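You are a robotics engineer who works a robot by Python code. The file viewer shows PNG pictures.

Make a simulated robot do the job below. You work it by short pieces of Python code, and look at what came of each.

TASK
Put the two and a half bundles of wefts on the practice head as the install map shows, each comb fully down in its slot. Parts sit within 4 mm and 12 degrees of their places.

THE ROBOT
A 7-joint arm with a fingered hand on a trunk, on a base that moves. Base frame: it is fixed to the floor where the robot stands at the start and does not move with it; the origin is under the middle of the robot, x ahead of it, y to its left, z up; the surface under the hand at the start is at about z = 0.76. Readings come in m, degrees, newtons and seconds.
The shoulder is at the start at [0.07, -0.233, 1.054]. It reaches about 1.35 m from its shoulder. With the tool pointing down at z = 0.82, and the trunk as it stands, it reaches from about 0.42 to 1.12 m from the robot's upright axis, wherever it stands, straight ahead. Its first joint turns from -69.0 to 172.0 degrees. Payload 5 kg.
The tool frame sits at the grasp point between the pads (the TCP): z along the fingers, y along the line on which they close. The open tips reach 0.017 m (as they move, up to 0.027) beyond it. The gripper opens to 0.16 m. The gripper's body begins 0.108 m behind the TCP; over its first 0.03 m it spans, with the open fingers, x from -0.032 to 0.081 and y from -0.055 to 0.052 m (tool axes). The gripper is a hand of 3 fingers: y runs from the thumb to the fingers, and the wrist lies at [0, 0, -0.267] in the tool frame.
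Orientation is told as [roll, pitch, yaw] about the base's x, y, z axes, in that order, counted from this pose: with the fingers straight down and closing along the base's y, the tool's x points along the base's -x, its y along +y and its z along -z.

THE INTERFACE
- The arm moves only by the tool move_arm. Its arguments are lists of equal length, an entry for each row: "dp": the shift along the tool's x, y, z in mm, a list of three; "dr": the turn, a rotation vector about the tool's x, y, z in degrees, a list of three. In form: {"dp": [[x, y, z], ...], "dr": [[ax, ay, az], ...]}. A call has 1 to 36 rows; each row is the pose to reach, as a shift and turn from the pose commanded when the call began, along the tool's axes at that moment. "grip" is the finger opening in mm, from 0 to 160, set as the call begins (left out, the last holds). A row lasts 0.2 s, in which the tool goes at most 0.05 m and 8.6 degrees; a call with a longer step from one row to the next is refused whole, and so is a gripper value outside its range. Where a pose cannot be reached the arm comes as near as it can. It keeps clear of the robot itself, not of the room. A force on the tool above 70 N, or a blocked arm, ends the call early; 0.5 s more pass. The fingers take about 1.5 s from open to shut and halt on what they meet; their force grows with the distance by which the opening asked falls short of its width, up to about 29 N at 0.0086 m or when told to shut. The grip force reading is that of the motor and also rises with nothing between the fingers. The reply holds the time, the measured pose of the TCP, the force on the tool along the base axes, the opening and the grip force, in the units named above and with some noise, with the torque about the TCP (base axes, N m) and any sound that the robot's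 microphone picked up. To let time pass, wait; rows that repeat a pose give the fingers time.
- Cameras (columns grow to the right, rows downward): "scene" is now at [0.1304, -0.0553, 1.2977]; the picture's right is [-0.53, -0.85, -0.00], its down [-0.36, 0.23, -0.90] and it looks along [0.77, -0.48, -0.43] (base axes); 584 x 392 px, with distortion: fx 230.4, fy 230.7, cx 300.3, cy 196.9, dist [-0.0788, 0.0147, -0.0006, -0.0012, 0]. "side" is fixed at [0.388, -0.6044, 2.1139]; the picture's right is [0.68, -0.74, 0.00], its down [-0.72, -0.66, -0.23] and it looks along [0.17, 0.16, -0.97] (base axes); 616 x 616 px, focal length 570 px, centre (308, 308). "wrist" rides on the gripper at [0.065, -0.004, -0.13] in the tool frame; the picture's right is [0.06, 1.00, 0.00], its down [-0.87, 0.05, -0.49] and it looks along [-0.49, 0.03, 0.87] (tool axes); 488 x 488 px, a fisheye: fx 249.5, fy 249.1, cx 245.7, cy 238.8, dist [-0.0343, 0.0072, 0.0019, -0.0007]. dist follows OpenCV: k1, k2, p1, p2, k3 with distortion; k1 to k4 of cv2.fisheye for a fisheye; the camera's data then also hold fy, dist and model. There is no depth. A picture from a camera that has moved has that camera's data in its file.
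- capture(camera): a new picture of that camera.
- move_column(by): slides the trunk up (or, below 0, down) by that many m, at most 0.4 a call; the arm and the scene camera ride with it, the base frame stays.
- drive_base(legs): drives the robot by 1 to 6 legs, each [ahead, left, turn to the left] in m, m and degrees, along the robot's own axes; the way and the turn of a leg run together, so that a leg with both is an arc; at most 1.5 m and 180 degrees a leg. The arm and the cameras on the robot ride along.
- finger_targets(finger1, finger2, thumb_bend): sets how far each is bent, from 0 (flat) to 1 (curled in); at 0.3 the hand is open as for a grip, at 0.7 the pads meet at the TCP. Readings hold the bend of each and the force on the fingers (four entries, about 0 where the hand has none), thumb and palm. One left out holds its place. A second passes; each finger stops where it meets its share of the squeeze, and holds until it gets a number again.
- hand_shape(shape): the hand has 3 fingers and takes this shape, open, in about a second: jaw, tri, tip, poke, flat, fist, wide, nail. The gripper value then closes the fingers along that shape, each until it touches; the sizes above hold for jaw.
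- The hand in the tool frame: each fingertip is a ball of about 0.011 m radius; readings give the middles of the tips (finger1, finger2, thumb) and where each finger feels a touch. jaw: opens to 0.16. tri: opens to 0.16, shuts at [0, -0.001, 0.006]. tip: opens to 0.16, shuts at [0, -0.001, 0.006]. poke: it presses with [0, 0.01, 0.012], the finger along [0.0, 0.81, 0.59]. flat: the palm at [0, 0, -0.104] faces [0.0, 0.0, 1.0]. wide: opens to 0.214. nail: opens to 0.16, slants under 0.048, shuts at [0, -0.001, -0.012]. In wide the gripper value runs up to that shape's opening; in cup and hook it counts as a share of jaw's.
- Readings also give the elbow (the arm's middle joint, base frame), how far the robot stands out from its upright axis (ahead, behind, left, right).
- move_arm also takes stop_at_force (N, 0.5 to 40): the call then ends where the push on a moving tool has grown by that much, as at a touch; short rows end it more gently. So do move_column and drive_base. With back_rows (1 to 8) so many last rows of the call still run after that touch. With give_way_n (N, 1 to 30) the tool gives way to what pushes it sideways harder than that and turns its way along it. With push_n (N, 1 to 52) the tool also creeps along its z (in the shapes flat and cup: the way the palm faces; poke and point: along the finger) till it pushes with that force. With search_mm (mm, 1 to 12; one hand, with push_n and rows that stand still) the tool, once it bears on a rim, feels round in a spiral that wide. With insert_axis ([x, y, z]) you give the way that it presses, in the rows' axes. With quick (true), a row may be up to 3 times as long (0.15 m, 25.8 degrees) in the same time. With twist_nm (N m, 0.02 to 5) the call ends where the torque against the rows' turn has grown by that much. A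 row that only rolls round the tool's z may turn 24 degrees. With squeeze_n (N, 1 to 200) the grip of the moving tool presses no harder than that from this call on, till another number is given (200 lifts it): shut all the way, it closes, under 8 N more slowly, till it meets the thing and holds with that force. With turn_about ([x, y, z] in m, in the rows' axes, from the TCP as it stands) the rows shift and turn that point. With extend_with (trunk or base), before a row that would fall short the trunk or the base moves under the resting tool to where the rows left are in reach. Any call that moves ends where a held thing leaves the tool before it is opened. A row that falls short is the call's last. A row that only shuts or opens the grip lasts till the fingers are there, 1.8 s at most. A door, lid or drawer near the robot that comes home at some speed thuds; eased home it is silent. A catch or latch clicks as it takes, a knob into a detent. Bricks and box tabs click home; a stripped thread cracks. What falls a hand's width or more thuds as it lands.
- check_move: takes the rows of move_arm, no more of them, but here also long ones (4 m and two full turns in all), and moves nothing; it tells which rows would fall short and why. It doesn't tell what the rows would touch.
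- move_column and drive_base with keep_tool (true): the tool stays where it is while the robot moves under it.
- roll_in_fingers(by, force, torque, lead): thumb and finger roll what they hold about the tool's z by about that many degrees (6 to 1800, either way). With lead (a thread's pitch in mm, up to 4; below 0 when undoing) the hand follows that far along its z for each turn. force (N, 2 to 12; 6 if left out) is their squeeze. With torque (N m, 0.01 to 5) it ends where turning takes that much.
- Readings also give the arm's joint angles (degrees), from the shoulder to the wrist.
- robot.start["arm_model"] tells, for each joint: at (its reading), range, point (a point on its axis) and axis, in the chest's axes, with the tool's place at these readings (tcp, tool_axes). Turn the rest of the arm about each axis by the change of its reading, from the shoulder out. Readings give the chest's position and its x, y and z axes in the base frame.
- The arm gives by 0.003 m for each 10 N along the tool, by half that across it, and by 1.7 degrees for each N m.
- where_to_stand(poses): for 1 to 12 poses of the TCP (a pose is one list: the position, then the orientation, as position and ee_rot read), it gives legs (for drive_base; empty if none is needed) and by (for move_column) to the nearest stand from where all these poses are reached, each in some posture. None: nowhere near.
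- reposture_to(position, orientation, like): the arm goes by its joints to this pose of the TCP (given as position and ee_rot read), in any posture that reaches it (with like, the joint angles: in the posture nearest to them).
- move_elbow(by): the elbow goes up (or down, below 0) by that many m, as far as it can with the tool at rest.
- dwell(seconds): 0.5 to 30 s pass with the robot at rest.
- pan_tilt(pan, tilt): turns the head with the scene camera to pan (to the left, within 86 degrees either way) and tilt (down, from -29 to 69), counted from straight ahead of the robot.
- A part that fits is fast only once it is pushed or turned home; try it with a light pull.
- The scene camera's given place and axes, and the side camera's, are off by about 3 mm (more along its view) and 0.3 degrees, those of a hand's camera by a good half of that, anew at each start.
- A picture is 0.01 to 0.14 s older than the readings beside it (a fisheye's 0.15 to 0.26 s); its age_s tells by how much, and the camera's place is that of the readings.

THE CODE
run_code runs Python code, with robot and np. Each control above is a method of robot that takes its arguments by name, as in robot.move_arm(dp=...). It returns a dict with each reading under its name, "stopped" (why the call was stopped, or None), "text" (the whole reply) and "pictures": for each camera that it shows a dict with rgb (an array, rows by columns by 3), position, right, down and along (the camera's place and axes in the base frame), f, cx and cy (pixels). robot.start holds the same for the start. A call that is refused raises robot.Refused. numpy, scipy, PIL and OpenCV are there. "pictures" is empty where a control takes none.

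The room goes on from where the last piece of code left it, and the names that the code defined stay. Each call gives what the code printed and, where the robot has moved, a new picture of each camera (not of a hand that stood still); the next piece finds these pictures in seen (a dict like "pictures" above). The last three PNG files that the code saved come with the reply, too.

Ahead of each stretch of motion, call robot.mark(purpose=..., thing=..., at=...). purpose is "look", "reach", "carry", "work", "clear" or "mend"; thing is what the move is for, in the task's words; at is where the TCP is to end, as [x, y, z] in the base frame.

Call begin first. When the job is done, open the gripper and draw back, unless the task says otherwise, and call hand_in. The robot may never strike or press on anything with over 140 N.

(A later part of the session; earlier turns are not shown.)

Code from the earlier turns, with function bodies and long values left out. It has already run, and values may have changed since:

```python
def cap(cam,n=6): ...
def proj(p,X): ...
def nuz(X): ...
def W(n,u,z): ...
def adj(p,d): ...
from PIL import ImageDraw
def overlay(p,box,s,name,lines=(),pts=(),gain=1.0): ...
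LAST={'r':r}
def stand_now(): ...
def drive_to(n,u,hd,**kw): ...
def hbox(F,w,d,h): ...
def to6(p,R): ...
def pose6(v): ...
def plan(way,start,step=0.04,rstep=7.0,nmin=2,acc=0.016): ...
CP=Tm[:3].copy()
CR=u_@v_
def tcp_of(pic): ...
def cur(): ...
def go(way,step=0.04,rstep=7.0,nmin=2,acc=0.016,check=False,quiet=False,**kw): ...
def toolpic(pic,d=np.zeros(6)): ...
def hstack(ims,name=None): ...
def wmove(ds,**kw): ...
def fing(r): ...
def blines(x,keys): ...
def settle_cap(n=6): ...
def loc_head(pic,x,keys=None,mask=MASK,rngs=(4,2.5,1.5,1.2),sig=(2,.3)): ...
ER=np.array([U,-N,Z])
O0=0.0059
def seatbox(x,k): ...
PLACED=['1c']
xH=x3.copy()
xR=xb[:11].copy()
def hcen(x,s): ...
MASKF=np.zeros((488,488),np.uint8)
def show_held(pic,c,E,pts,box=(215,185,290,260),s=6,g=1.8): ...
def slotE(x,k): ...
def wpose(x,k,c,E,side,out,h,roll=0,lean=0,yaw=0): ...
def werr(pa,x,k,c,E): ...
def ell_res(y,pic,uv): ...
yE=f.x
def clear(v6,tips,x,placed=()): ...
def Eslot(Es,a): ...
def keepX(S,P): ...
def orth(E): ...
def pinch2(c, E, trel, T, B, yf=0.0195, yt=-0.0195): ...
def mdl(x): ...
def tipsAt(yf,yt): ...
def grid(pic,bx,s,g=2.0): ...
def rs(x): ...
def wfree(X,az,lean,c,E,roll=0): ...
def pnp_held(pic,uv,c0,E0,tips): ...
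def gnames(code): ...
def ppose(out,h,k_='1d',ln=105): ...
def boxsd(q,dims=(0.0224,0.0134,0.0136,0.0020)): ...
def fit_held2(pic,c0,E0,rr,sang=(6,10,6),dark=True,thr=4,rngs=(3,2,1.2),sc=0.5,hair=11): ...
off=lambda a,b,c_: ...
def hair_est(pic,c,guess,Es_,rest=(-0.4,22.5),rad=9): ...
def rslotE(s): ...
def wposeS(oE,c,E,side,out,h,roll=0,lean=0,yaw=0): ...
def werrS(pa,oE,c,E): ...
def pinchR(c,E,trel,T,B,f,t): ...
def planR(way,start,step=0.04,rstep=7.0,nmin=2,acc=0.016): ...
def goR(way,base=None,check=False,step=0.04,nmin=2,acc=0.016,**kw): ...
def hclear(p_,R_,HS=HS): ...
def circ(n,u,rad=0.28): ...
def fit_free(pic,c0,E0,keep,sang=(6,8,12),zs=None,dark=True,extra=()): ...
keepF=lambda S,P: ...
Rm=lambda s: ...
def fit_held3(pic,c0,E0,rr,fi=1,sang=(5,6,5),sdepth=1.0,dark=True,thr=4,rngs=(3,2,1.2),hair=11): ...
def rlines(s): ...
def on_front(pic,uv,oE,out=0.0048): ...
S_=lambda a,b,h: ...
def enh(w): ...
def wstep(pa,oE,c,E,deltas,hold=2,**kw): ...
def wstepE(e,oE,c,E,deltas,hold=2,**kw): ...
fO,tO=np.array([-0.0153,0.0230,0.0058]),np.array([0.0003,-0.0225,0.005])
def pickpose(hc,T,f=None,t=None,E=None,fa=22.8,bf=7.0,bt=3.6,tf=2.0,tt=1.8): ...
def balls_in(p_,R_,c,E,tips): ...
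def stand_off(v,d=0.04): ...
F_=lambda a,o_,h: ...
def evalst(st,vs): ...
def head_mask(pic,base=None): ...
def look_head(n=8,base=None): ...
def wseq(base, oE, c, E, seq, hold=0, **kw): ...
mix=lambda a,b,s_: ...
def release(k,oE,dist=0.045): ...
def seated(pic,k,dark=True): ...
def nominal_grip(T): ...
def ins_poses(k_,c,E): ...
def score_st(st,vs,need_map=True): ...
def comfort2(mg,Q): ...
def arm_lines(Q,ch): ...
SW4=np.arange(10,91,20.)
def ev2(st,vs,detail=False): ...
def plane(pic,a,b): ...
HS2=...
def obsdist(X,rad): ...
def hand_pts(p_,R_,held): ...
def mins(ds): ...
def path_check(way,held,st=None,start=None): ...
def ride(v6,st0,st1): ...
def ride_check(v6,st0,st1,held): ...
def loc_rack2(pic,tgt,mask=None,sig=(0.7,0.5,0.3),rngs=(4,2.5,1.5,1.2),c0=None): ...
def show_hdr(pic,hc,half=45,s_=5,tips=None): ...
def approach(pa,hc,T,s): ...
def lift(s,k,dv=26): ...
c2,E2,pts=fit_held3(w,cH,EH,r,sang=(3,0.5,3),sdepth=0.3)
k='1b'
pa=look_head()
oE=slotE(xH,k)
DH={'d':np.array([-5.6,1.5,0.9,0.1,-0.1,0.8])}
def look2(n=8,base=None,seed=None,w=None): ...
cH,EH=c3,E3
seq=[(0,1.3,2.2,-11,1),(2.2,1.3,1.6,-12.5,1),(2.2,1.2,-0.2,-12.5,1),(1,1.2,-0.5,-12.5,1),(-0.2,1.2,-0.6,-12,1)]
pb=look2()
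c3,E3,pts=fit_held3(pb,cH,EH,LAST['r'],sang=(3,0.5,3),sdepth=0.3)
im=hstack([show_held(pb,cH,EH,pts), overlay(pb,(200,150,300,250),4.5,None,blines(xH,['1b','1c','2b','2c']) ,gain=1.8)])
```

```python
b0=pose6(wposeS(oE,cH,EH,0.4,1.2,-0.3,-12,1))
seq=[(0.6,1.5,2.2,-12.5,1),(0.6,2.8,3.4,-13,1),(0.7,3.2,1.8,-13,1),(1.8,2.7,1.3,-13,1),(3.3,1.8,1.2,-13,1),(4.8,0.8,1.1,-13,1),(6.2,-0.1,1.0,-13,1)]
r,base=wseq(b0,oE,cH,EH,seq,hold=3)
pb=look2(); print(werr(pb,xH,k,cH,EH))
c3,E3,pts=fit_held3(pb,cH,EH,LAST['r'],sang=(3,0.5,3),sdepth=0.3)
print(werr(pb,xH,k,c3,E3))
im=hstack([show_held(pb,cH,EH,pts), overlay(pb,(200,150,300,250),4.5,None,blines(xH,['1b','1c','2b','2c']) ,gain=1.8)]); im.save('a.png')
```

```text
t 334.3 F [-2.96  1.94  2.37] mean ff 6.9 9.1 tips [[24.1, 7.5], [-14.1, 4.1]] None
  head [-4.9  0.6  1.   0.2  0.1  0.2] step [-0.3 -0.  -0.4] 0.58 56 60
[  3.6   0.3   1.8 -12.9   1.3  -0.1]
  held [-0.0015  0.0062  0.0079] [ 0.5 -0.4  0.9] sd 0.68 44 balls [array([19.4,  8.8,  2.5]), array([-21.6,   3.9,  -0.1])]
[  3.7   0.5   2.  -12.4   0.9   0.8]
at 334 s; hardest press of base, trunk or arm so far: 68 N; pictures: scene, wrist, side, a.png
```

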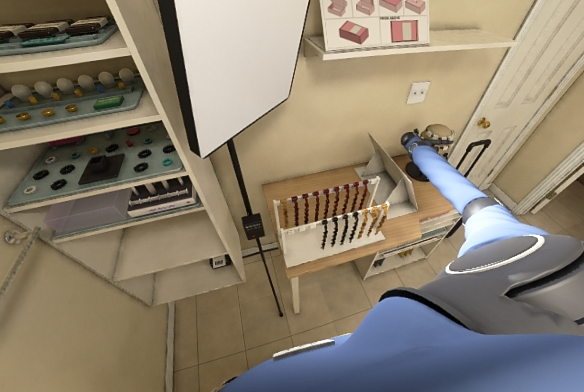

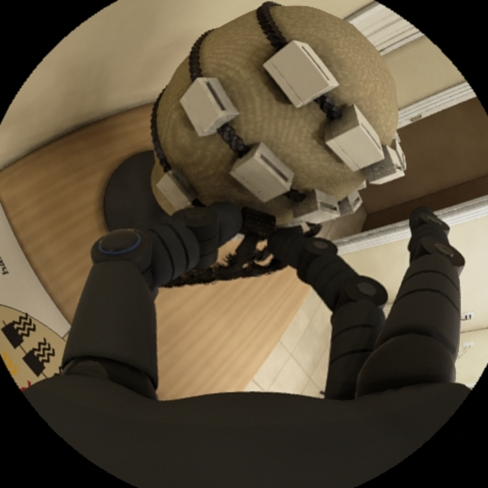

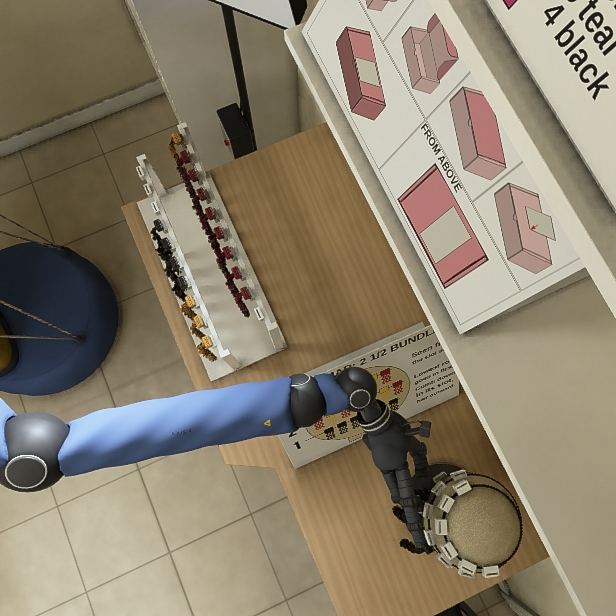

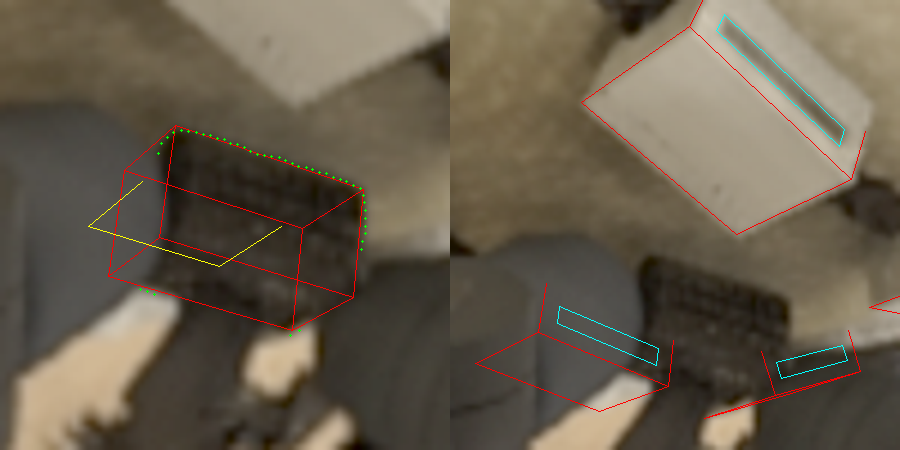

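```python
print(LAST['r']['text'])
rr=[robot.capture(camera='wrist') for i in range(3)]
print(rr[0].keys()); print(rr[0]['text'])
```

```text
time: 334.3
position: [0.4732, -0.8268, 0.9847]
ee_rot: [47.4, 37.0, 142.7]
wrist_force: [2.0, 3.2, 1.9]
mean force: [2.37, 2.63, 2.37]
ft_torque: [0.03, -0.02, 0.01]
width: 0.1156
finger_force: 8.7
shape: fingers
bend: [0.1, 0.62, 0.68]
finger forces: [0.0, 6.9, 0.1, 0.0, 9.1, 0.0]
fingertips: [[0.0158, 0.115, -0.007], [-0.0154, 0.0241, 0.0075], [0.0001, -0.0141, 0.0041]]
touch: [-, [-0.0121, 0.017, 0.0078], [-0.0028, -0.0051, 0.0058]]
joint angles: [22.7, 53.4, -15.7, 58.2, 5.6, -65.7, 124.1]
elbow: [0.0873, -0.3009, 1.2238]
joints allow a turn about the tool's z of: [240.0, -360.0]
trunk travel left (down, up): [-0.918, 0.022]
robot x, y, heading: [0.0372, 0.4208, -14.9]
stands out: [0.805, 0.28, 0.28, 1.155]
chest position: [0.0399, 0.4083, 1.5276]
chest axes: [[0.9659, -0.2588, -0.0032], [0.2588, 0.9659, 0.006], [0.0016, -0.0067, 1.0]]
head pan, tilt: [-24.9, 48.0]
hardest press of base, trunk or arm so far: 68 N
stops so far: 1
dict_keys(['stopped', 'text', 'taken', 'pictures'])
taken
at 334 s; hardest press of base, trunk or arm so far: 68 N; pictures: none, as the robot has not moved
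```

```python
p_,R_=tcp_of(pb); Fm=np.array(LAST['r']['mean force']); tq=np.array(LAST['r']['ft_torque'])
for nm,a in [('left corner',(-9.1,-O0*1e3,-22)),('mid',(0,-5.9,-22)),('right corner',(9.1,-5.9,-22)),('hdr back top',(0,-6.7,6.8)),('hdr back top R',(11,-6.7,6.8)),('finger',(28,3,-3)),('finger top',(28,3,8)),('hair',(0,12,-10))]:
    X=R_@(cH+np.array(a)*1e-3@EH); print(nm,np.cross(X,Fm).round(3))
print(tq)
# header clearance to head
for a in [(-11,-6.7,6.8),(11,-6.7,6.8),(0,-6.7,6.8),(0,-6.7,-6.8)]:
    X=p_+R_@(cH+np.array(a)*1e-3@EH); q=X-W(xH[0],xH[1],yE[2]); S=np.array([yE[0],yE[0],yE[1]]); k0=np.linalg.norm(q/S); k1=np.linalg.norm(q/S**2); print(a,round(k0*(k0-1)/k1*1e3,1),(oE[1]@(X-oE[0])*1e3).round(1))
print(clear(to6(p_,R_),LAST['r']['fingertips'],xH,PLACED))
print(oE[0],[ (kk,(oE[1]@(slotE(xH,kk)[0]-oE[0])*1e3).round(1)) for kk in ['1a','1c','2a','2b','2c']])
```

```text
left corner [ 0.036 -0.058  0.028]
mid [ 0.026 -0.032  0.01 ]
right corner [ 0.015 -0.007 -0.007]
hdr back top [-0.045  0.019  0.023]
hdr back top R [-0.058  0.05   0.002]
finger [-0.031  0.084 -0.062]
finger top [-0.057  0.104 -0.058]
hair [ 0.039 -0.001 -0.038]
[ 0.03 -0.02  0.01]
(-11, -6.7, 6.8) 4.3 [-13.6   0.1  27.4]
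(11, -6.7, 6.8) 3.8 [ 7.9  0.2 32.3]
(0, -6.7, 6.8) 3.4 [-2.8  0.1 29.8]
(0, -6.7, -6.8) 3.4 [ 0.2 -0.2 16.6]
 21.5 3c   |   6.8 2c   |   5.6 head
[ 0.4632 -0.8405  0.9607] [('1a', array([-44.7, -12. ,   0. ])), ('1c', array([ 44.7, -12. ,   0. ])), ('2a', array([-63.3, -26.7,  61.8])), ('2b', array([-23.3,  -3.4,  61.8])), ('2c', array([23. , -3.4, 61.8]))]
at 334 s; hardest press of base, trunk or arm so far: 68 N; pictures: none, as the robot has not moved
```

```python
w=cap('wrist',24)
def slope(c,E):
    q=proj(toolpic(w),[c+np.array([a,-.0067,.0068])@E for a in (-.011,.011)]); d=q[1]-q[0]; return np.degrees(np.arctan2(d[1],d[0])).round(1),q.round(1)
print(slope(c2,E2),slope(cH,EH))
from PIL import Image
a=w['rgb'][195:250,228:290].astype(float)
a=np.clip((a-10)/(90-10),0,1)**0.8*255
im=Image.fromarray(a.astype(np.uint8)).resize((62*10,55*10),Image.BICUBIC)
im2=im.copy(); d=ImageDraw.Draw(im2)
for (c_,E_,col) in [(c2,E2,(0,255,255)),(cH,EH,(255,0,0))]:
    for A_,B_,_ in hbox(lambda a,o,h:c_+np.array([a,o,h+0.0063])@E_,0.0217,0.0122,0.0126):
        q=(proj(toolpic(w),[A_,B_])+.5-[228,195])*10; d.line([tuple(q[0]),tuple(q[1])],fill=col)
hstack([im,im2]).save('a.png')
```

```text
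(np.float64(20.0), array([[243.3, 203.4],
       [276.2, 215.3]])) (np.float64(19.1), array([[244.1, 204.1],
       [275.7, 215.1]]))
Traceback (most recent call last):
  File "code202", line 11, in <module>
    for A_,B_,_ in hbox(lambda a,o,h:c_+np.array([a,o,h+0.0063])@E_,0.0217,0.0122,0.0126):
        ^^^^^^^
ValueError: not enough values to unpack (expected 3, got 2)
at 334 s; hardest press of base, trunk or arm so far: 68 N; pictures: none, as the robot has not moved
```

```python
im2=im.copy(); im3=im.copy()
for (c_,E_,col,I) in [(c2,E2,(0,255,255),im2),(cH,EH,(255,0,0),im3)]:
    d=ImageDraw.Draw(I)
    for L_ in hbox(lambda a,o,h:c_+np.array([a,o,h+0.0063])@E_,0.0217,0.0122,0.0126):
        q=(proj(toolpic(w),[L_[0],L_[1]])+.5-[228,195])*10; d.line([tuple(q[0]),tuple(q[1])],fill=col)
hstack([im.resize((496,440)),im2.resize((496,440)),im3.resize((496,440))]).save('a.png')
print(werr(pb,xH,k,c2,E2),werr(pb,xH,k,cH,EH))
print(balls_in(np.zeros(3),np.eye(3),c2,E2,LAST['r']['fingertips'][1:]))
```

```text
[  6.1   0.6   2.6 -18.7   1.4  -4.6] [  3.6   0.3   1.8 -12.9   1.3  -0.1]
[array([20.8,  6.9,  0.3]), array([-20.5,   5.9,   2.2])]
at 334 s; hardest press of base, trunk or arm so far: 68 N; pictures: a.png
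```

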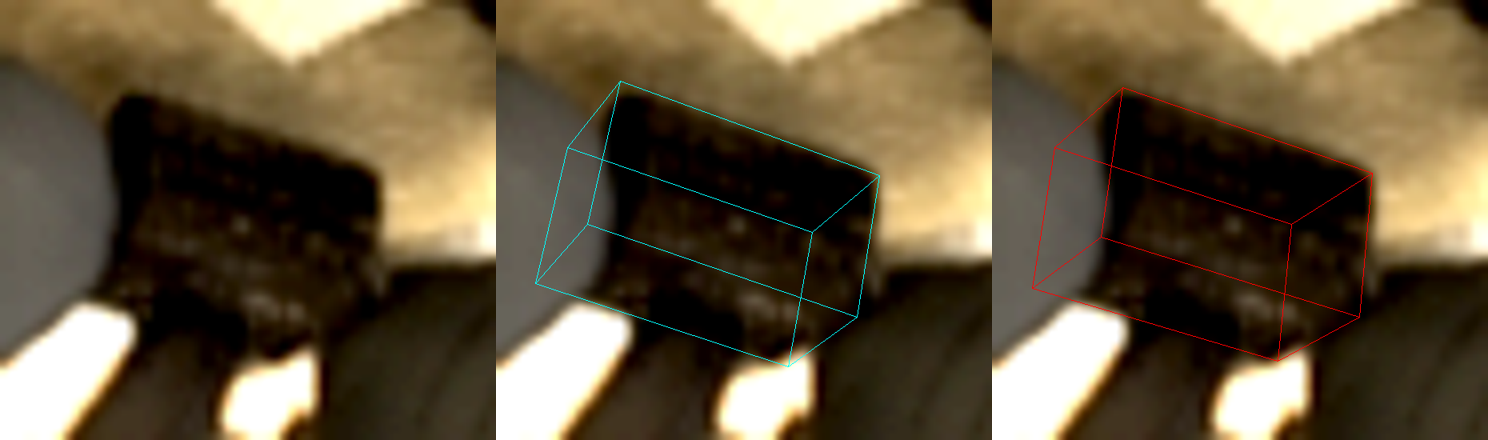

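```python
cH,EH=c2,E2
print(werrS({'position':base[0]+base[1]@CP,**dict(zip(['right','down','along'],(CR@base[1].T)))},oE,cH,EH))
seq=[(6.5,1.2,2.6,-18,1,-4),(4,2.0,2.6,-17,1,-3),(1.5,2.3,2.3,-16,1,-2),(0.3,2.3,1.5,-15,1,-1),(0.2,2.3,0.6,-14,1,-1)]
r,base=wseq(base,oE,cH,EH,seq,hold=3); print(r['ft_torque'])
pb=look2(); print(werr(pb,xH,k,cH,EH))
im=hstack([show_held(pb,cH,EH,pts[:0]), overlay(pb,(200,150,300,250),4.5,None,blines(xH,['1b','1c','2b','2c']) ,gain=1.8)]); im.save('a.png')
```

```text
[  8.7   0.2   1.8 -18.8   1.   -4.5]
t 336.0 F [ 0.02 -0.03  0.03] mean ff 7.2 6.7 tips [[24.1, 7.5], [-14.1, 4.1]] None
[-0.01, 0.0, 0.01]
  head [-3.1  0.3  0.4  0.2  0.1  0.1] step [ 1.8 -0.3 -0.6] 0.48 56 61
[ -0.4   2.4   0.1 -14.1   1.   -1.1]
at 336 s; hardest press of base, trunk or arm so far: 68 N; pictures: scene, wrist, side, a.png
```

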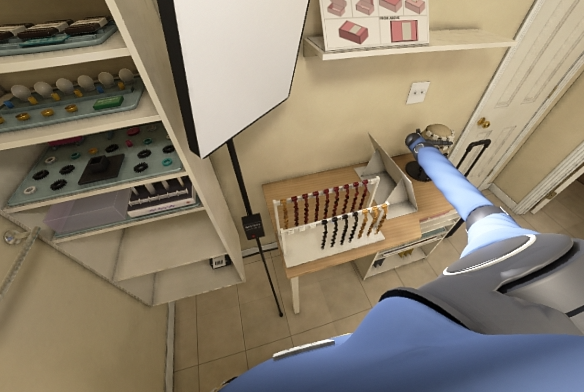

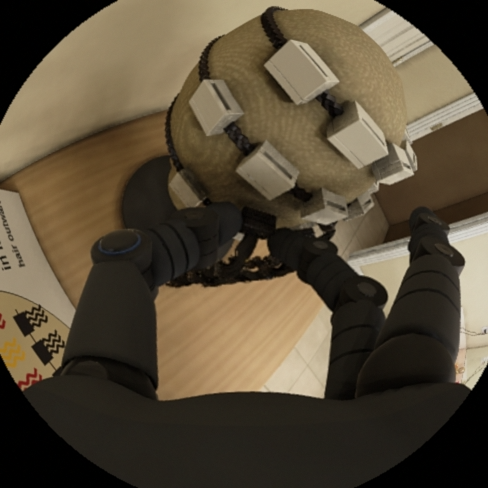

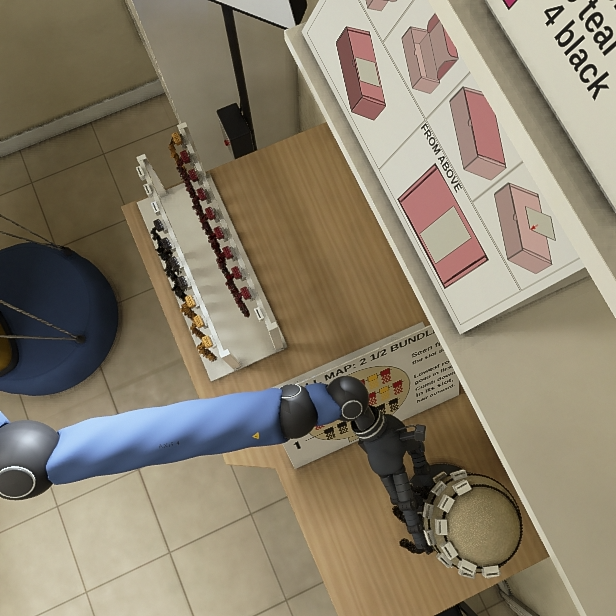

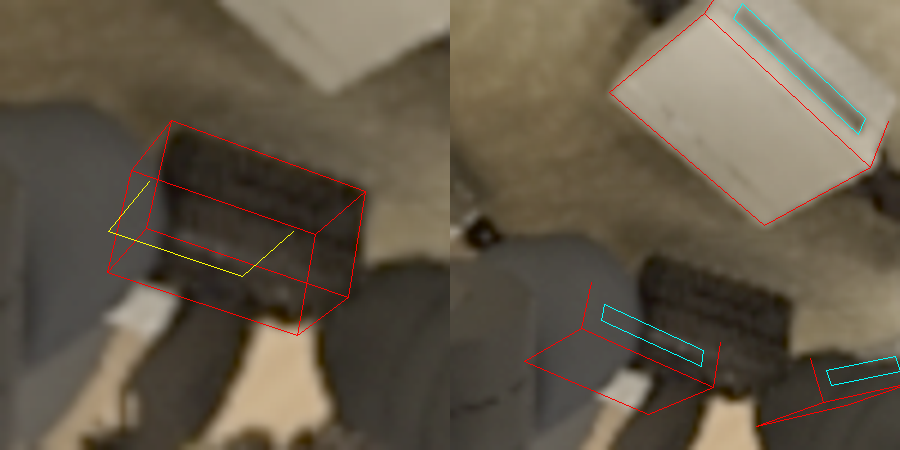

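```python
seq=[(-0.2,2.3,-1,-11,0,-1),(0,2.2,-2.5,-8,-1.5,-1),(0,2.1,-4.5,-5.5,-3,-1),(0.1,2.0,-7,-4,-4,-1),(0.1,1.9,-10,-3,-4.5,-1),(0.1,1.8,-13,-2.5,-4.5,-1),(0.1,1.8,-15,-2.5,-4.5,-1)]
print(clear(wposeS(oE,cH,EH,*seq[-1]),LAST['r']['fingertips'],xH,PLACED)); print(clear(wposeS(oE,cH,EH,*seq[2]),LAST['r']['fingertips'],xH,PLACED))
r,base=wseq(tcp_of(pb),oE,cH,EH,seq,hold=3,stop_at_force=5); print(r['ft_torque'])
pb=look2(); print(werr(pb,xH,k,cH,EH))
im=hstack([show_held(pb,cH,EH,pts[:0]), overlay(pb,(200,170,300,270),4.5,None,seatbox(xH,k) ,gain=1.8)]); im.save('a.png')
```

```text
16.5 2d   |   3.7 1b   |   3.8 1b  
 22.7 2d   |   7.9 head |   7.3 head
t 338.3 F [0.1  1.58 1.1 ]  ff 7.5 7.5 tips [[24.0, 8.2], [-14.1, 4.1]] stopped in row 8: the force on the tool changed by as much as was asked; the commanded pose now lies on the row's line, as far along as the tool got
[0.03, 0.0, -0.08]
  head [-4.4  0.3 -0.7 -0.2  0.   0.5] step [-1.2 -0.  -1.1] 0.76 91 99
[ -0.    1.8 -12.7  -2.7  -4.2  -0.9]
at 338 s; hardest press of base, trunk or arm so far: 68 N; pictures: scene, wrist, side, a.png
```

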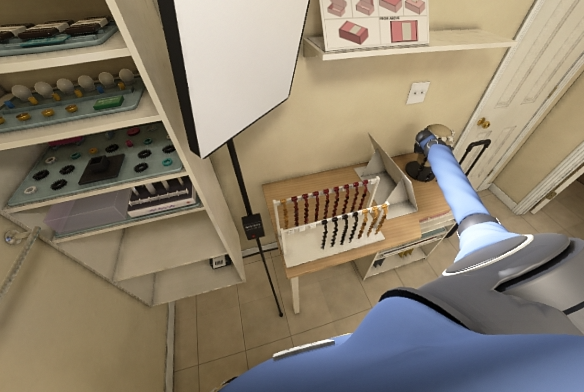

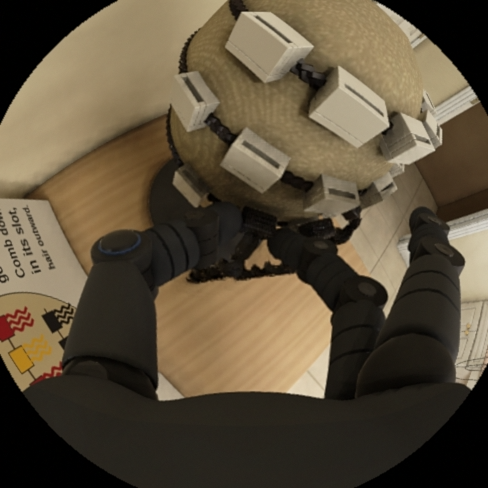

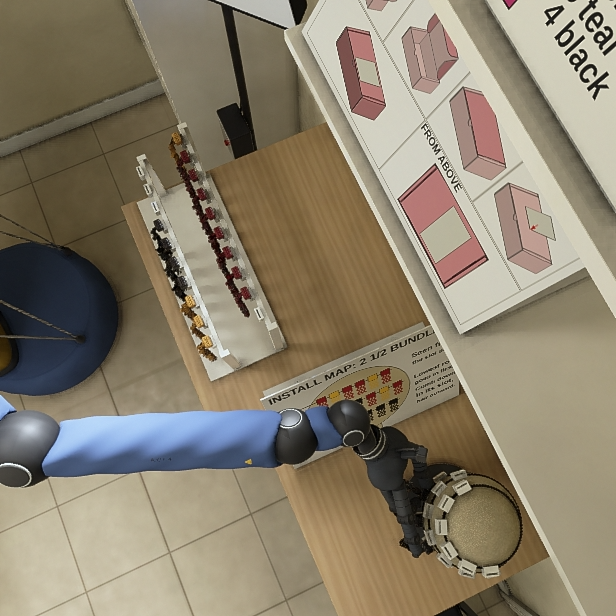

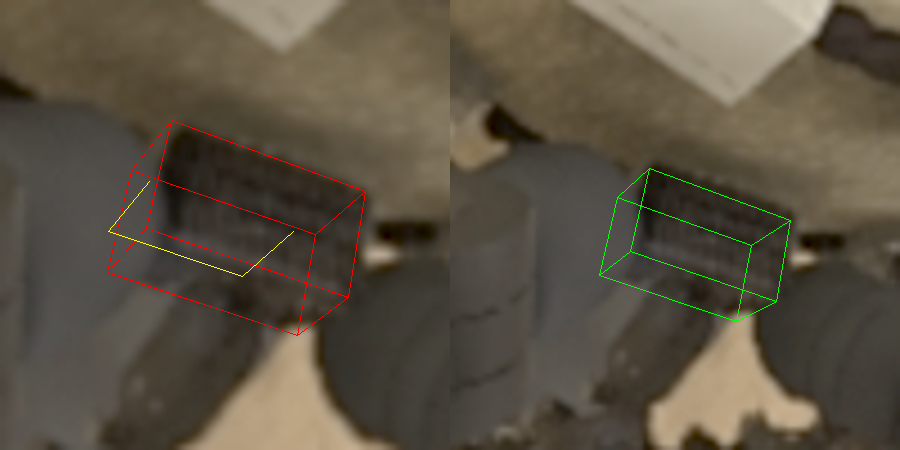

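```python
r=release(k,oE); PLACED.append(k)
pb=look2(10,MASKF)
hstack([seated(pb,'1b'),seated(pb,'1c')]).save('a.png')
```

```text
open [0.1, 1.0, 0.0, 0.1, 0.0, 0.0] [[-0.0149, 0.0252, 0.0076], [-0.0002, -0.023, 0.0047]]
t 340.9 nuz [0.7339 0.5427 0.9935] F [-0.7, 0.4, 0.4] w 0.1251 ff 0.0 q [11.0, 47.4, 12.7, 70.6, -10.6, -63.8, 128.7] stop None
  head [-4.  -1.3  0.2 -0.1  0.2  0.5] step [ 0.4 -1.6  0.9] 0.62 113 116
  seat 1b [-1.4  0.   0.8] 1.4 54
  seat 1c [-2.5  1.2  2.7] 0.91 47
at 341 s; hardest press of base, trunk or arm so far: 68 N; pictures: scene, wrist, side, a.png
```

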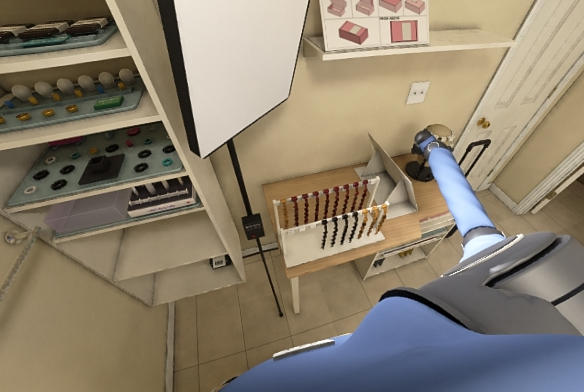

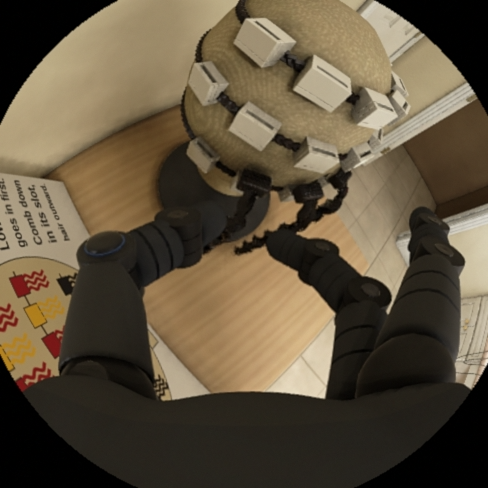

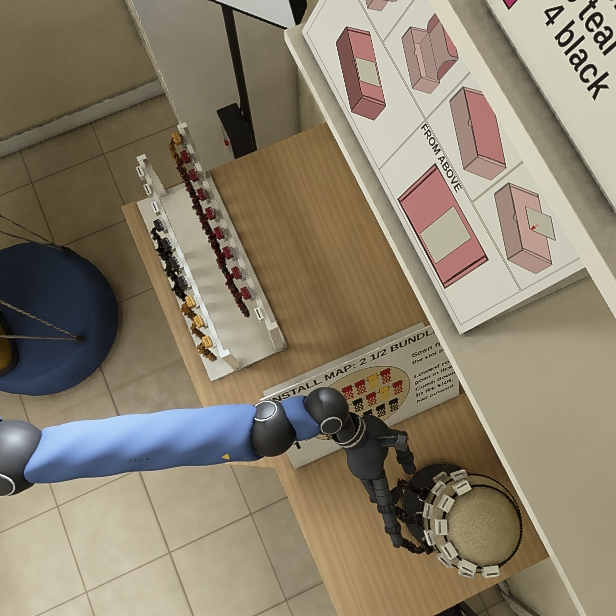

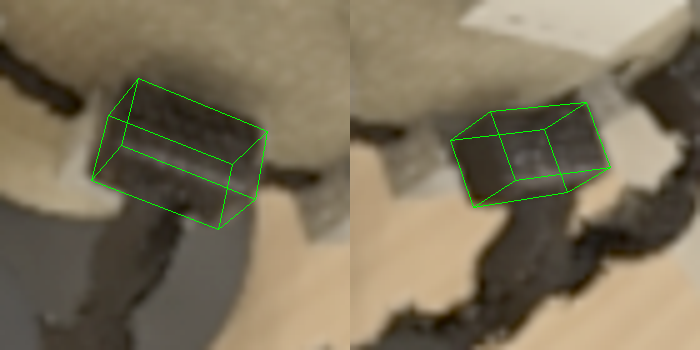

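```python
s=(0,3); k='1a'; T=52
vG=pickpose(hcen(xR,s),T); vO=stand_off(vG); print(vG.round(3),vO.round(3))
cN,EN=nominal_grip(T)
def headposes(k,c,E,roll=-13): return [wpose(xH,k,c,E,3*np.sign(-roll),22,8,roll,1),wpose(xH,k,c,E,0,2,0.5,roll,1),wpose(xH,k,c,E,0,1.5,-14,0,-3)]
hp=headposes(k,cN,EN); print(np.round(hp,3))
for st in [(-0.13,-0.4,-15),(-0.2,-0.5,-15),(-0.25,-0.5,-15),(-0.33,-0.5,-15),(-0.25,-0.55,-15),(-0.2,-0.6,-15),(-0.2,-0.5,0),(-0.25,-0.45,-25),(-0.13,-0.6,-15),(-0.13,-0.6,0)]:
    print(st,'rack',ev2(st+(1.525,),[vO,vG],True))
for st in [(0.08,-0.5,15),(0.08,-0.5,-15),(0.0,-0.5,-15),(0.0,-0.4,-15),(0.05,-0.45,-15),(-0.05,-0.4,-15),(0.08,-0.4,-15)]:
    print(st,'head',ev2(st+(1.525,),hp,True))
print(SW4)
```

```text
[  0.479  -0.139   0.989  -5.713  51.463 -22.034] [  0.443  -0.141   1.005  -5.713  51.463 -22.034]
[[  0.803   0.538   0.994 -97.304  54.832 -37.799]
 [  0.808   0.557   0.986 -97.304  54.832 -37.799]
 [  0.803   0.561   0.974 -88.063  48.479 -22.433]]
(-0.13, -0.4, -15) rack (array([4., 4., 4., 4., 5.]), array([0.46, 0.46, 0.46, 0.46, 0.46]), array([ -1.,  57., -54., 135.,  61., -64.,  92.]))
(-0.2, -0.5, -15) rack (array([ 3., 11., 11., 11., 11.]), array([0.46, 0.46, 0.46, 0.46, 0.46]), array([-19.,  14.,  18., 128., -23., -59., 103.]))
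(-0.25, -0.5, -15) rack (array([ 6., 16., 15., 15., 15.]), array([0.46, 0.46, 0.46, 0.46, 0.46]), array([-14.,  18.,  15., 124., -22., -60., 104.]))
(-0.33, -0.5, -15) rack (array([11., 23., 23., 23., 17.]), array([0.46, 0.46, 0.46, 0.46, 0.46]), array([ -6.,  22.,  11., 116., -21., -60., 106.]))
(-0.25, -0.55, -15) rack (array([ 7., 18., 17., 17., 17.]), array([0.46, 0.46, 0.46, 0.46, 0.46]), array([-13.,  18.,  22., 122., -32., -57., 110.]))
(-0.2, -0.6, -15) rack (array([ 6., 16., 16., 15., 15.]), array([0.46, 0.46, 0.46, 0.46, 0.46]), array([-17.,  15.,  33., 124., -43., -52., 113.]))
(-0.2, -0.5, 0) rack (array([-5.,  5.,  9.,  8.,  8.]), array([0.46, 0.46, 0.46, 0.46, 0.46]), array([-33.,  16.,  32., 131., -21., -54., 113.]))
(-0.25, -0.45, -25) rack (array([11., 18., 18., 18., 18.]), array([0.46, 0.46, 0.46, 0.46, 0.46]), array([ -5.,  21.,  -8., 122.,  -4., -64.,  96.]))
(-0.13, -0.6, -15) rack (array([ 0., 11., 11., 10., 10.]), array([0.46, 0.46, 0.46, 0.46, 0.46]), array([-21.,   8.,  40., 129., -49., -50., 112.]))
(-0.13, -0.6, 0) rack (array([-3.,  1.,  9.,  9.,  6.]), array([0.46, 0.46, 0.46, 0.46, 0.46]), array([-48.,  19.,  42., 131., -25., -41., 123.]))
(0.08, -0.5, 15) head (array([29., 32., 34., -3.,  8.]), array([0.11, 0.09, 0.09, 0.11, 0.11]), array([-26.,  44.,  61.,  56.,  29., -68., 103.]))
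(0.08, -0.5, -15) head (array([21., 24., 32., -4., 20.]), array([0.11, 0.09, 0.08, 0.11, 0.11]), array([ 19.,  47.,   3.,  52.,  39., -72.,  99.]))
(0.0, -0.5, -15) head (array([ 1.,  7., 16., -6.,  9.]), array([0.11, 0.1 , 0.1 , 0.11, 0.11]), array([ 34.,  47., -10.,  36.,  28., -67., 111.]))
(0.0, -0.4, -15) head (array([12., 13., 26.,  3., 14.]), array([0.11, 0.09, 0.07, 0.12, 0.11]), array([ 30.,  43., -11.,  48.,  52., -75.,  93.]))
(0.05, -0.45, -15) head (array([16., 17., 28., -7., 18.]), array([0.11, 0.09, 0.07, 0.11, 0.11]), array([ 22.,  45.,  -3.,  53.,  49., -74.,  93.]))
(-0.05, -0.4, -15) head (array([ 7., 10., 19., -5., 11.]), array([0.11, 0.09, 0.08, 0.12, 0.11]), array([ 37.,  42., -17.,  39.,  42., -73., 104.]))
(0.08, -0.4, -15) head (array([ 8.,  5.,  6., 15.,  4.]), array([0.1 , 0.08, 0.06, 0.12, 0.11]), array([  21.,   61.,  -16.,   62.,  -57.,  -81., -157.]))
[10. 30. 50. 70. 90.]
at 341 s; hardest press of base, trunk or arm so far: 68 N; pictures: none, as the robot has not moved
```

```python
st0=stand_now(); stR=(-0.33,-0.5,-15,1.525); v0=to6(*cur())
ride_check(v0,st0,stR,False); v1=ride(v0,st0,stR)
way=[[0.455,0.36,1.04,-45,51,-22],[0.41,0.15,1.05,-25,51,-22],[0.415,-0.07,1.035,-9,51.5,-22],vO]
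path_check(way,False,stR,v1)
print(HS2)
```

```text
ride hand {'map': 26, 'head': 29} arm {} ends [  0.534   0.444   0.993 -61.336  47.208 -26.413]
  hand {'rackF': 0, 'map': 16} arm [{}, {}, {}] margin [11. 21. 21.  7. -6.] best 21.0
[((-0.015, 0.023, 0.006), 0.011), ((-0.015, 0.043, -0.017), 0.013), ((-0.015, 0.055, -0.055), 0.018), ((0, -0.023, 0.005), 0.012), ((0, -0.04, -0.02), 0.014), ((0, -0.065, -0.055), 0.021), ((0, -0.05, -0.09), 0.022), ((0.015, 0.116, -0.007), 0.011), ((0.015, 0.1, -0.04), 0.014), ((0.015, 0.075, -0.075), 0.02), ((0, 0, -0.125), 0.055), ((0, 0, -0.16), 0.05), ((0, 0, -0.2), 0.042), ((0, 0, -0.267), 0.05), ((0.065, 0, -0.135), 0.026)]
at 341 s; hardest press of base, trunk or arm so far: 68 N; pictures: none, as the robot has not moved
```

```python
stR=(-0.33,-0.45,-15,1.525); print(ev2(stR,[vO,vG],True))
ride_check(v0,st0,stR,False); v1=ride(v0,st0,stR)
way=[[0.45,0.42,1.035,-48,50,-24],[0.405,0.17,1.05,-25,51,-22],[0.41,-0.07,1.035,-9,51.5,-22],vO]
path_check(way,False,stR,v1)
P_=plan(way,v1); print([(round(d['map']*1e3),round(d['rackF']*1e3)) for d in [obsdist(*hand_pts(*pose6(v),False)) for v in P_]])
```

```text
(array([11., 22., 22., 22., 15.]), array([0.46, 0.46, 0.46, 0.46, 0.46]), array([ -5.,  21.,   3., 117., -10., -63., 101.]))
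  ride hand {'head': 29} arm {} ends [  0.534   0.494   0.993 -61.336  47.208 -26.413]
  hand {'rackF': 0, 'map': 58} arm [{}, {}, {}] margin [10. 18. 18.  7. -8.] best 18.0
[(68, 186), (64, 188), (58, 184), (62, 170), (68, 141), (82, 111), (84, 87), (93, 74), (113, 68), (135, 53), (146, 52), (149, 52), (162, 52), (182, 51), (207, 49), (236, 47), (268, 43), (297, 32), (315, 14), (325, 4), (329, 0)]
at 341 s; hardest press of base, trunk or arm so far: 68 N; pictures: none, as the robot has not moved
```

```python
robot.mark(purpose='reach',thing='black weft on the rack',at=[float(x) for x in W(*vG[:3])])
r=drive_to(*stR[:3])
r=go(way,check=True)
w=settle_cap(); pa,hc=loc_rack2(w,s); print(nuz(hc).round(4),r['fingertips'],fO,tO)
print(balls_in(*tcp_of(pa),hc,ER,r['fingertips'][1:]))
show_hdr(pa,hc,tips=r['fingertips']).save('a.png')
```

```text
t 343.1 nuz [0.5317 0.495  0.9932] F [0.8, -0.1, -0.2] w 0.1251 ff 0.1 q [11.1, 47.4, 12.6, 70.4, -10.6, -63.8, 128.6] stop None
stand [ -0.329  -0.452 -15.3     1.529]
t 347.6 nuz [ 0.4433 -0.1371  1.0039] F [0.0, 0.3, -0.4] w 0.1251 ff 0.1 q [-8.1, 27.4, -0.6, 122.7, -7.7, -65.3, 107.3] stop None
   rows 21 err [ 0.8  3.1 -1.3 -0.2 -0.2  0.1]
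  rack [-2.8 -0.7  3.6  0.3  0.4  0.3  0.4  0.2  0.3] 0.75 11
[ 0.484  -0.1352  0.9833] [[0.0158, 0.115, -0.007], [-0.015, 0.0253, 0.0069], [-0.0002, -0.023, 0.0047]] [-0.0153  0.023   0.0058] [ 0.0003 -0.0225  0.005 ]
[array([26.9, 44.9, 20.7]), array([-23.6,  44.3,  18.8])]
at 348 s; hardest press of base, trunk or arm so far: 68 N; pictures: scene, wrist, side, a.png
```

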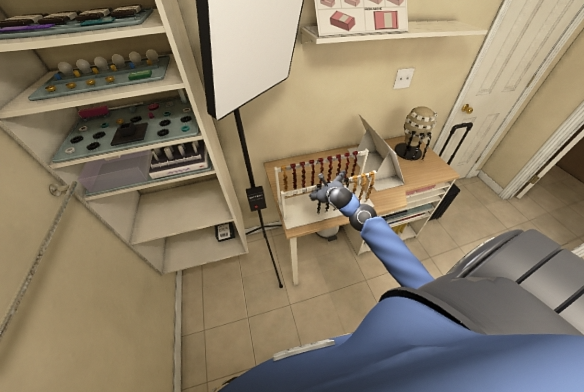

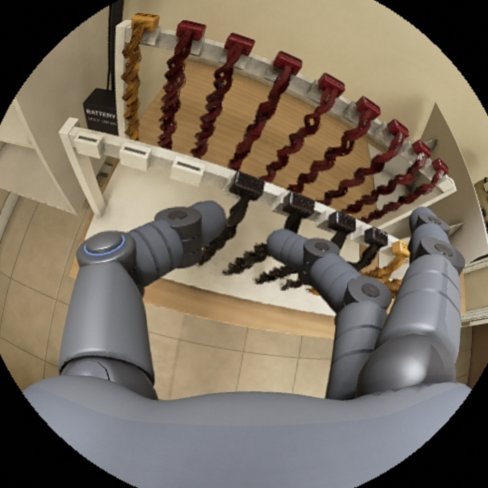

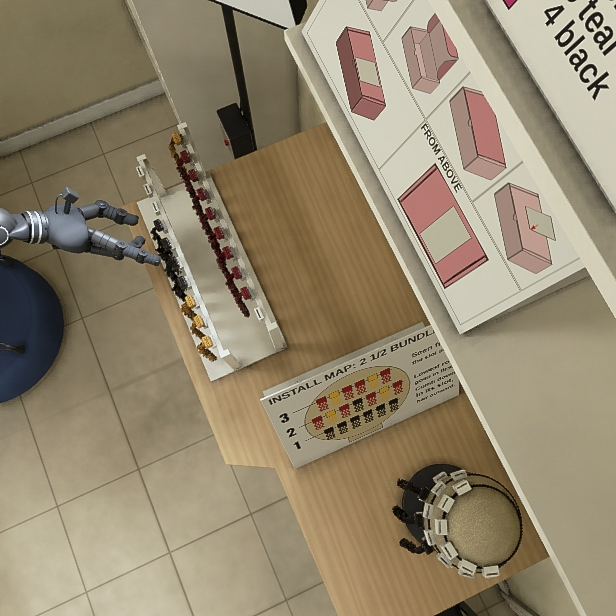

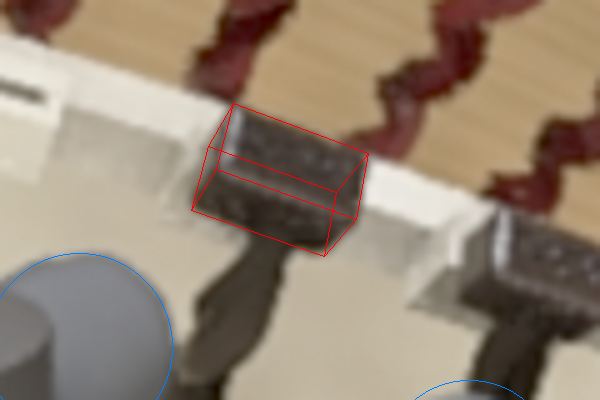

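```python
pb,hc2,Bl=approach(pa,hc,T,s)
show_hdr(pb,hc2,tips=LAST['r']['fingertips']).save('a.png')
```

```text
t 349.1 nuz [ 0.4802 -0.1423  0.9871] F [-3.3, -0.5, 2.0] w 0.1246 ff 2.6 q [-4.8, 27.7, -3.7, 117.6, -4.3, -62.3, 105.0] stop None
  ff [0.1, 2.3, 0.0, 0.1, 1.4, 0.0]
  rack [-0.3  1.4  1.9  0.2  0.4 -0.1 -2.3 -1.   1.3] 0.85 9
  balls [array([21.3,  8.9,  1.6]), array([-29. ,   7.7,  -1.3])]
at 349 s; hardest press of base, trunk or arm so far: 68 N; pictures: scene, wrist, side, a.png
```

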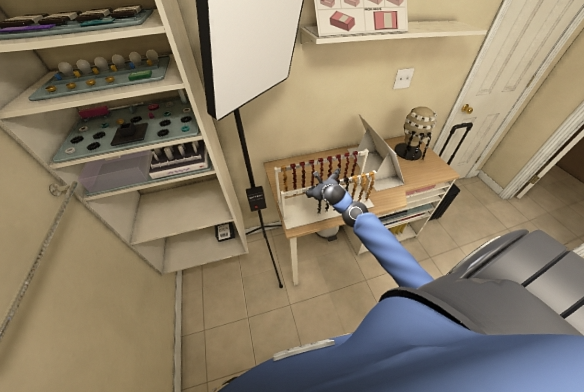

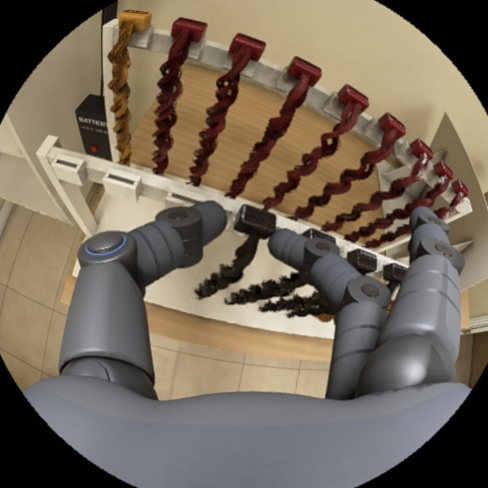

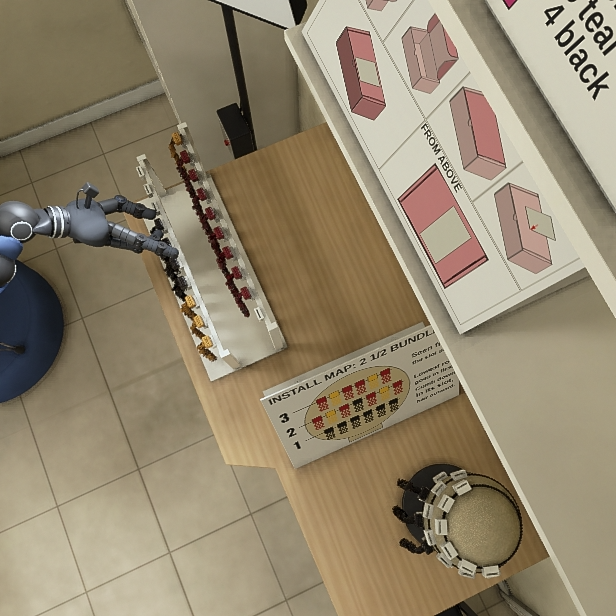

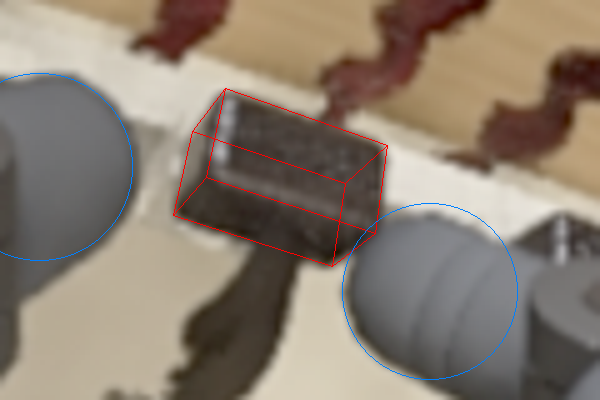

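```python
r=wmove([S_(1.6,-0.3,0.9),S_(3.0,-1.0,1.3)]); print(r['finger forces'])
w=settle_cap(8); pb,hc2=loc_rack2(w,s,c0=hc,sig=(0.5,0.4,0.2)); print(balls_in(*tcp_of(pb),hc2,ER,r['fingertips'][1:]))
show_hdr(pb,hc2,tips=LAST['r']['fingertips']).save('a.png')
```

```text
t 350.4 nuz [ 0.481  -0.1418  0.9878] F [-2.6, 0.9, 2.2] w 0.1259 ff 1.8 q [-4.8, 27.5, -3.0, 117.6, -5.6, -62.3, 105.5] stop None
[0.0, 1.9, 0.0, 0.1, 2.0, 0.0]
  rack [-0.3  1.5  1.4  0.1  0.5 -0.  -2.3  0.3  0.4] 0.71 9
[array([23.3,  7.1,  3.2]), array([-27.7,   4.9,  -1. ])]
at 351 s; hardest press of base, trunk or arm so far: 68 N; pictures: scene, wrist, side, a.png
```

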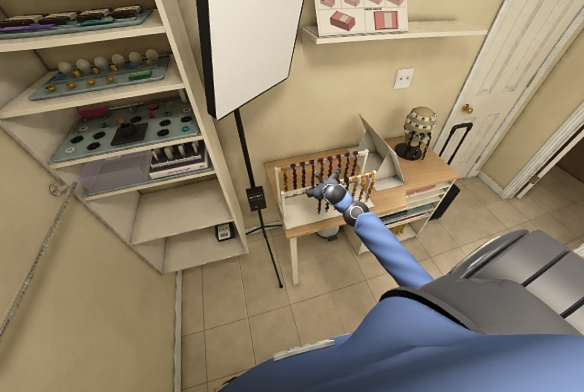

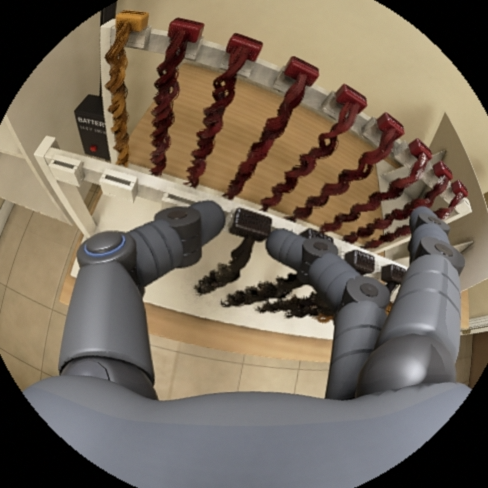

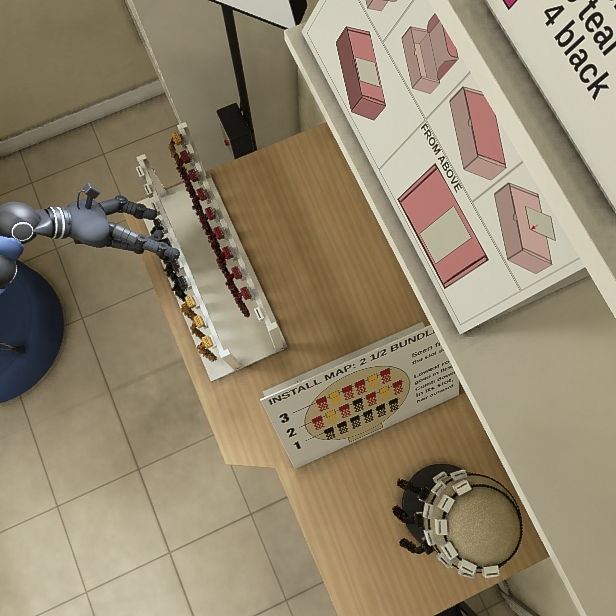

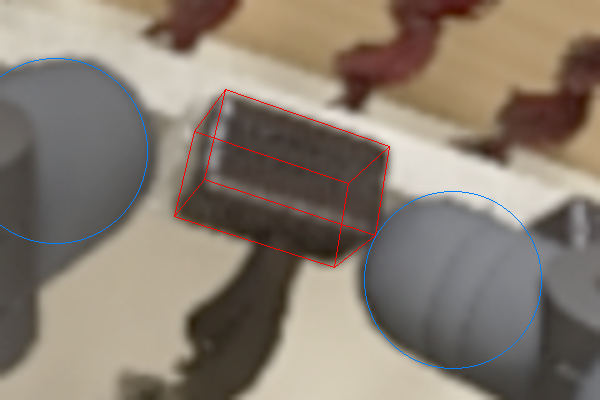

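```python
p_,R_=tcp_of(pb); cH=R_.T@(hc2-p_); EH=ER@R_; print(cH.round(4))
r=robot.finger_targets(finger2=0.72,thumb_bend=0.685); LAST['r']=r; fing(r); print(r['wrist_force'])
w=settle_cap(8); pc,hc3=loc_rack2(w,s,c0=hc2,sig=(1,0.6,0.3)); print(balls_in(*tcp_of(pc),hc3,ER,r['fingertips'][1:]))
p_,R_=tcp_of(pc); print((R_.T@(hc3-p_)).round(4))
show_hdr(pc,hc3,tips=LAST['r']['fingertips']).save('a.png')
```

```text
[-0.0024  0.0033  0.0072]
    {'finger forces': [0.1, 9.1, 0.1, 0.0, 4.6, 0.0], 'fingertips': [[0.0158, 0.115, -0.007], [-0.0151, 0.0247, 0.0073], [0.0001, -0.0161, 0.0036]]}
[-0.4, 3.1, 1.0]
  rack [-0.2  1.7  1.4  0.1  0.5  0.   1.7 -0.5  0.8] 0.76 9
[array([21. ,  6.3,  1. ]), array([-22.7,   5.8,   2.4])]
[-0.0021  0.0058  0.0076]
at 353 s; hardest press of base, trunk or arm so far: 68 N; pictures: scene, wrist, side, a.png
```

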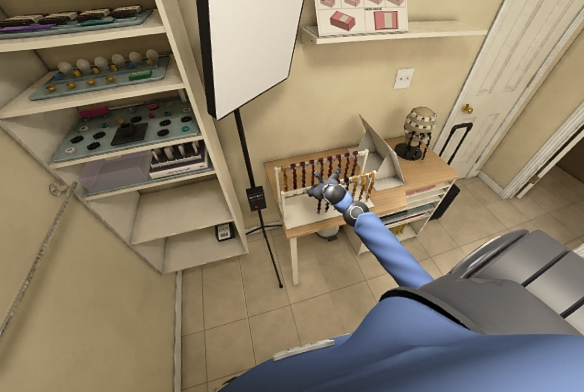

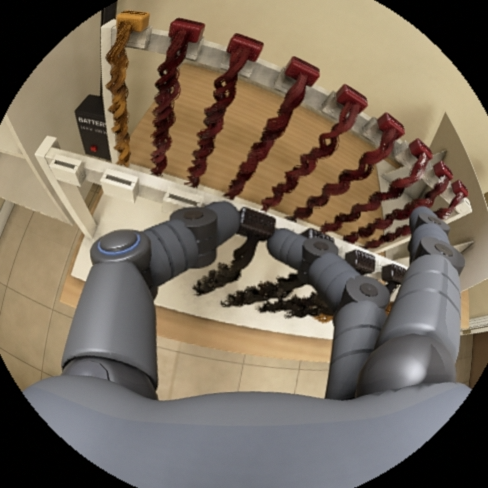

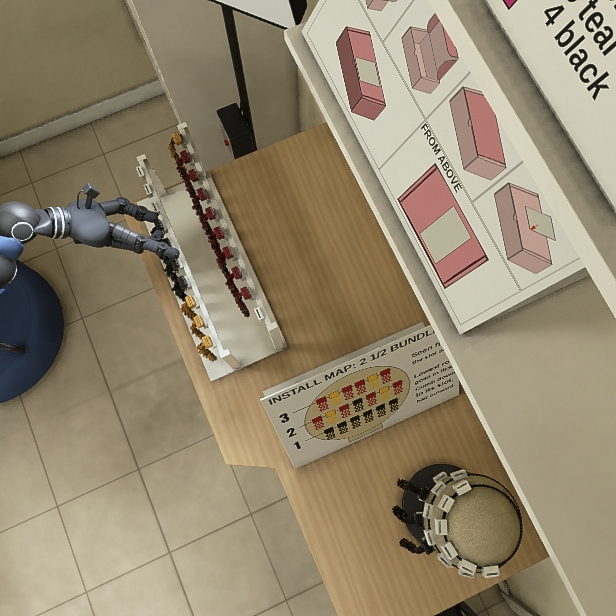

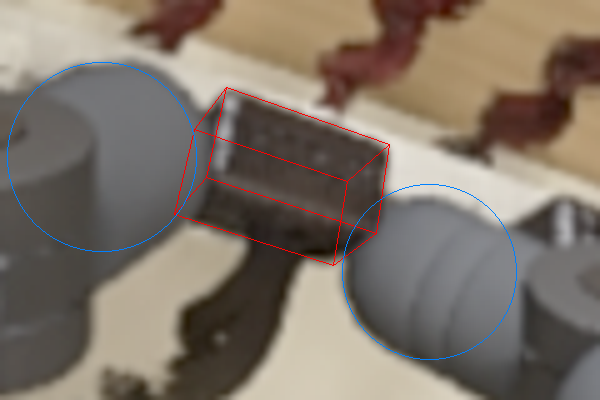

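```python
r=robot.finger_targets(thumb_bend=0.70); LAST['r']=r; fing(r); print(r['wrist_force'],r['bend'])
w=settle_cap(8); pc,hc3=loc_rack2(w,s,c0=hc3,sig=(1,0.6,0.3)); print(balls_in(*tcp_of(pc),hc3,ER,r['fingertips'][1:]))
p_,R_=tcp_of(pc); cH=R_.T@(hc3-p_); EH=ER@R_; print(cH.round(4))
if r['finger forces'][4]>6:
    r=lift(s,k)
    w=settle_cap(10); c2,E2,pts=fit_held3(w,cH,EH,r,sang=(1.5,0.5,1.5),sdepth=0.5)
    show_held(w,c2,E2,pts).save('a.png')
```

```text
{'finger forces': [0.0, 6.4, 0.1, 0.1, 9.4, 0.0], 'fingertips': [[0.0158, 0.115, -0.007], [-0.0152, 0.0251, 0.0072], [0.0001, -0.0142, 0.0065]]}
[-0.5, 6.2, 1.6] [0.1, 0.62, 0.7]
  rack [-1.2  2.2  3.5  0.2  0.4  0.1 -0.2 -0.1  0.2] 0.68 9
[array([21.2,  6.9,  1.3]), array([-20.9,   3.8,   1.4])]
[-0.002   0.006   0.0081]
t 356.2 nuz [ 0.4628 -0.1401  1.0176] F [-0.3, -0.5, -0.3] w 0.1127 ff 5.9 q [-5.8, 26.9, -0.1, 121.9, -10.2, -65.5, 108.0] stop None
    {'finger forces': [0.0, 5.8, 0.0, 0.0, 5.8, 0.1], 'fingertips': [[0.0158, 0.115, -0.007], [-0.0144, 0.0275, 0.0078], [-0.0001, -0.0113, 0.0041]]}
  held [-0.0017  0.0065  0.0083] [-11.8  -0.1  -0.1] sd 1.66 33 balls [array([22.8,  5.9, -2.7]), array([-17.5,   5.8,   7. ])]
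at 356 s; hardest press of base, trunk or arm so far: 68 N; pictures: scene, wrist, side, a.png
```

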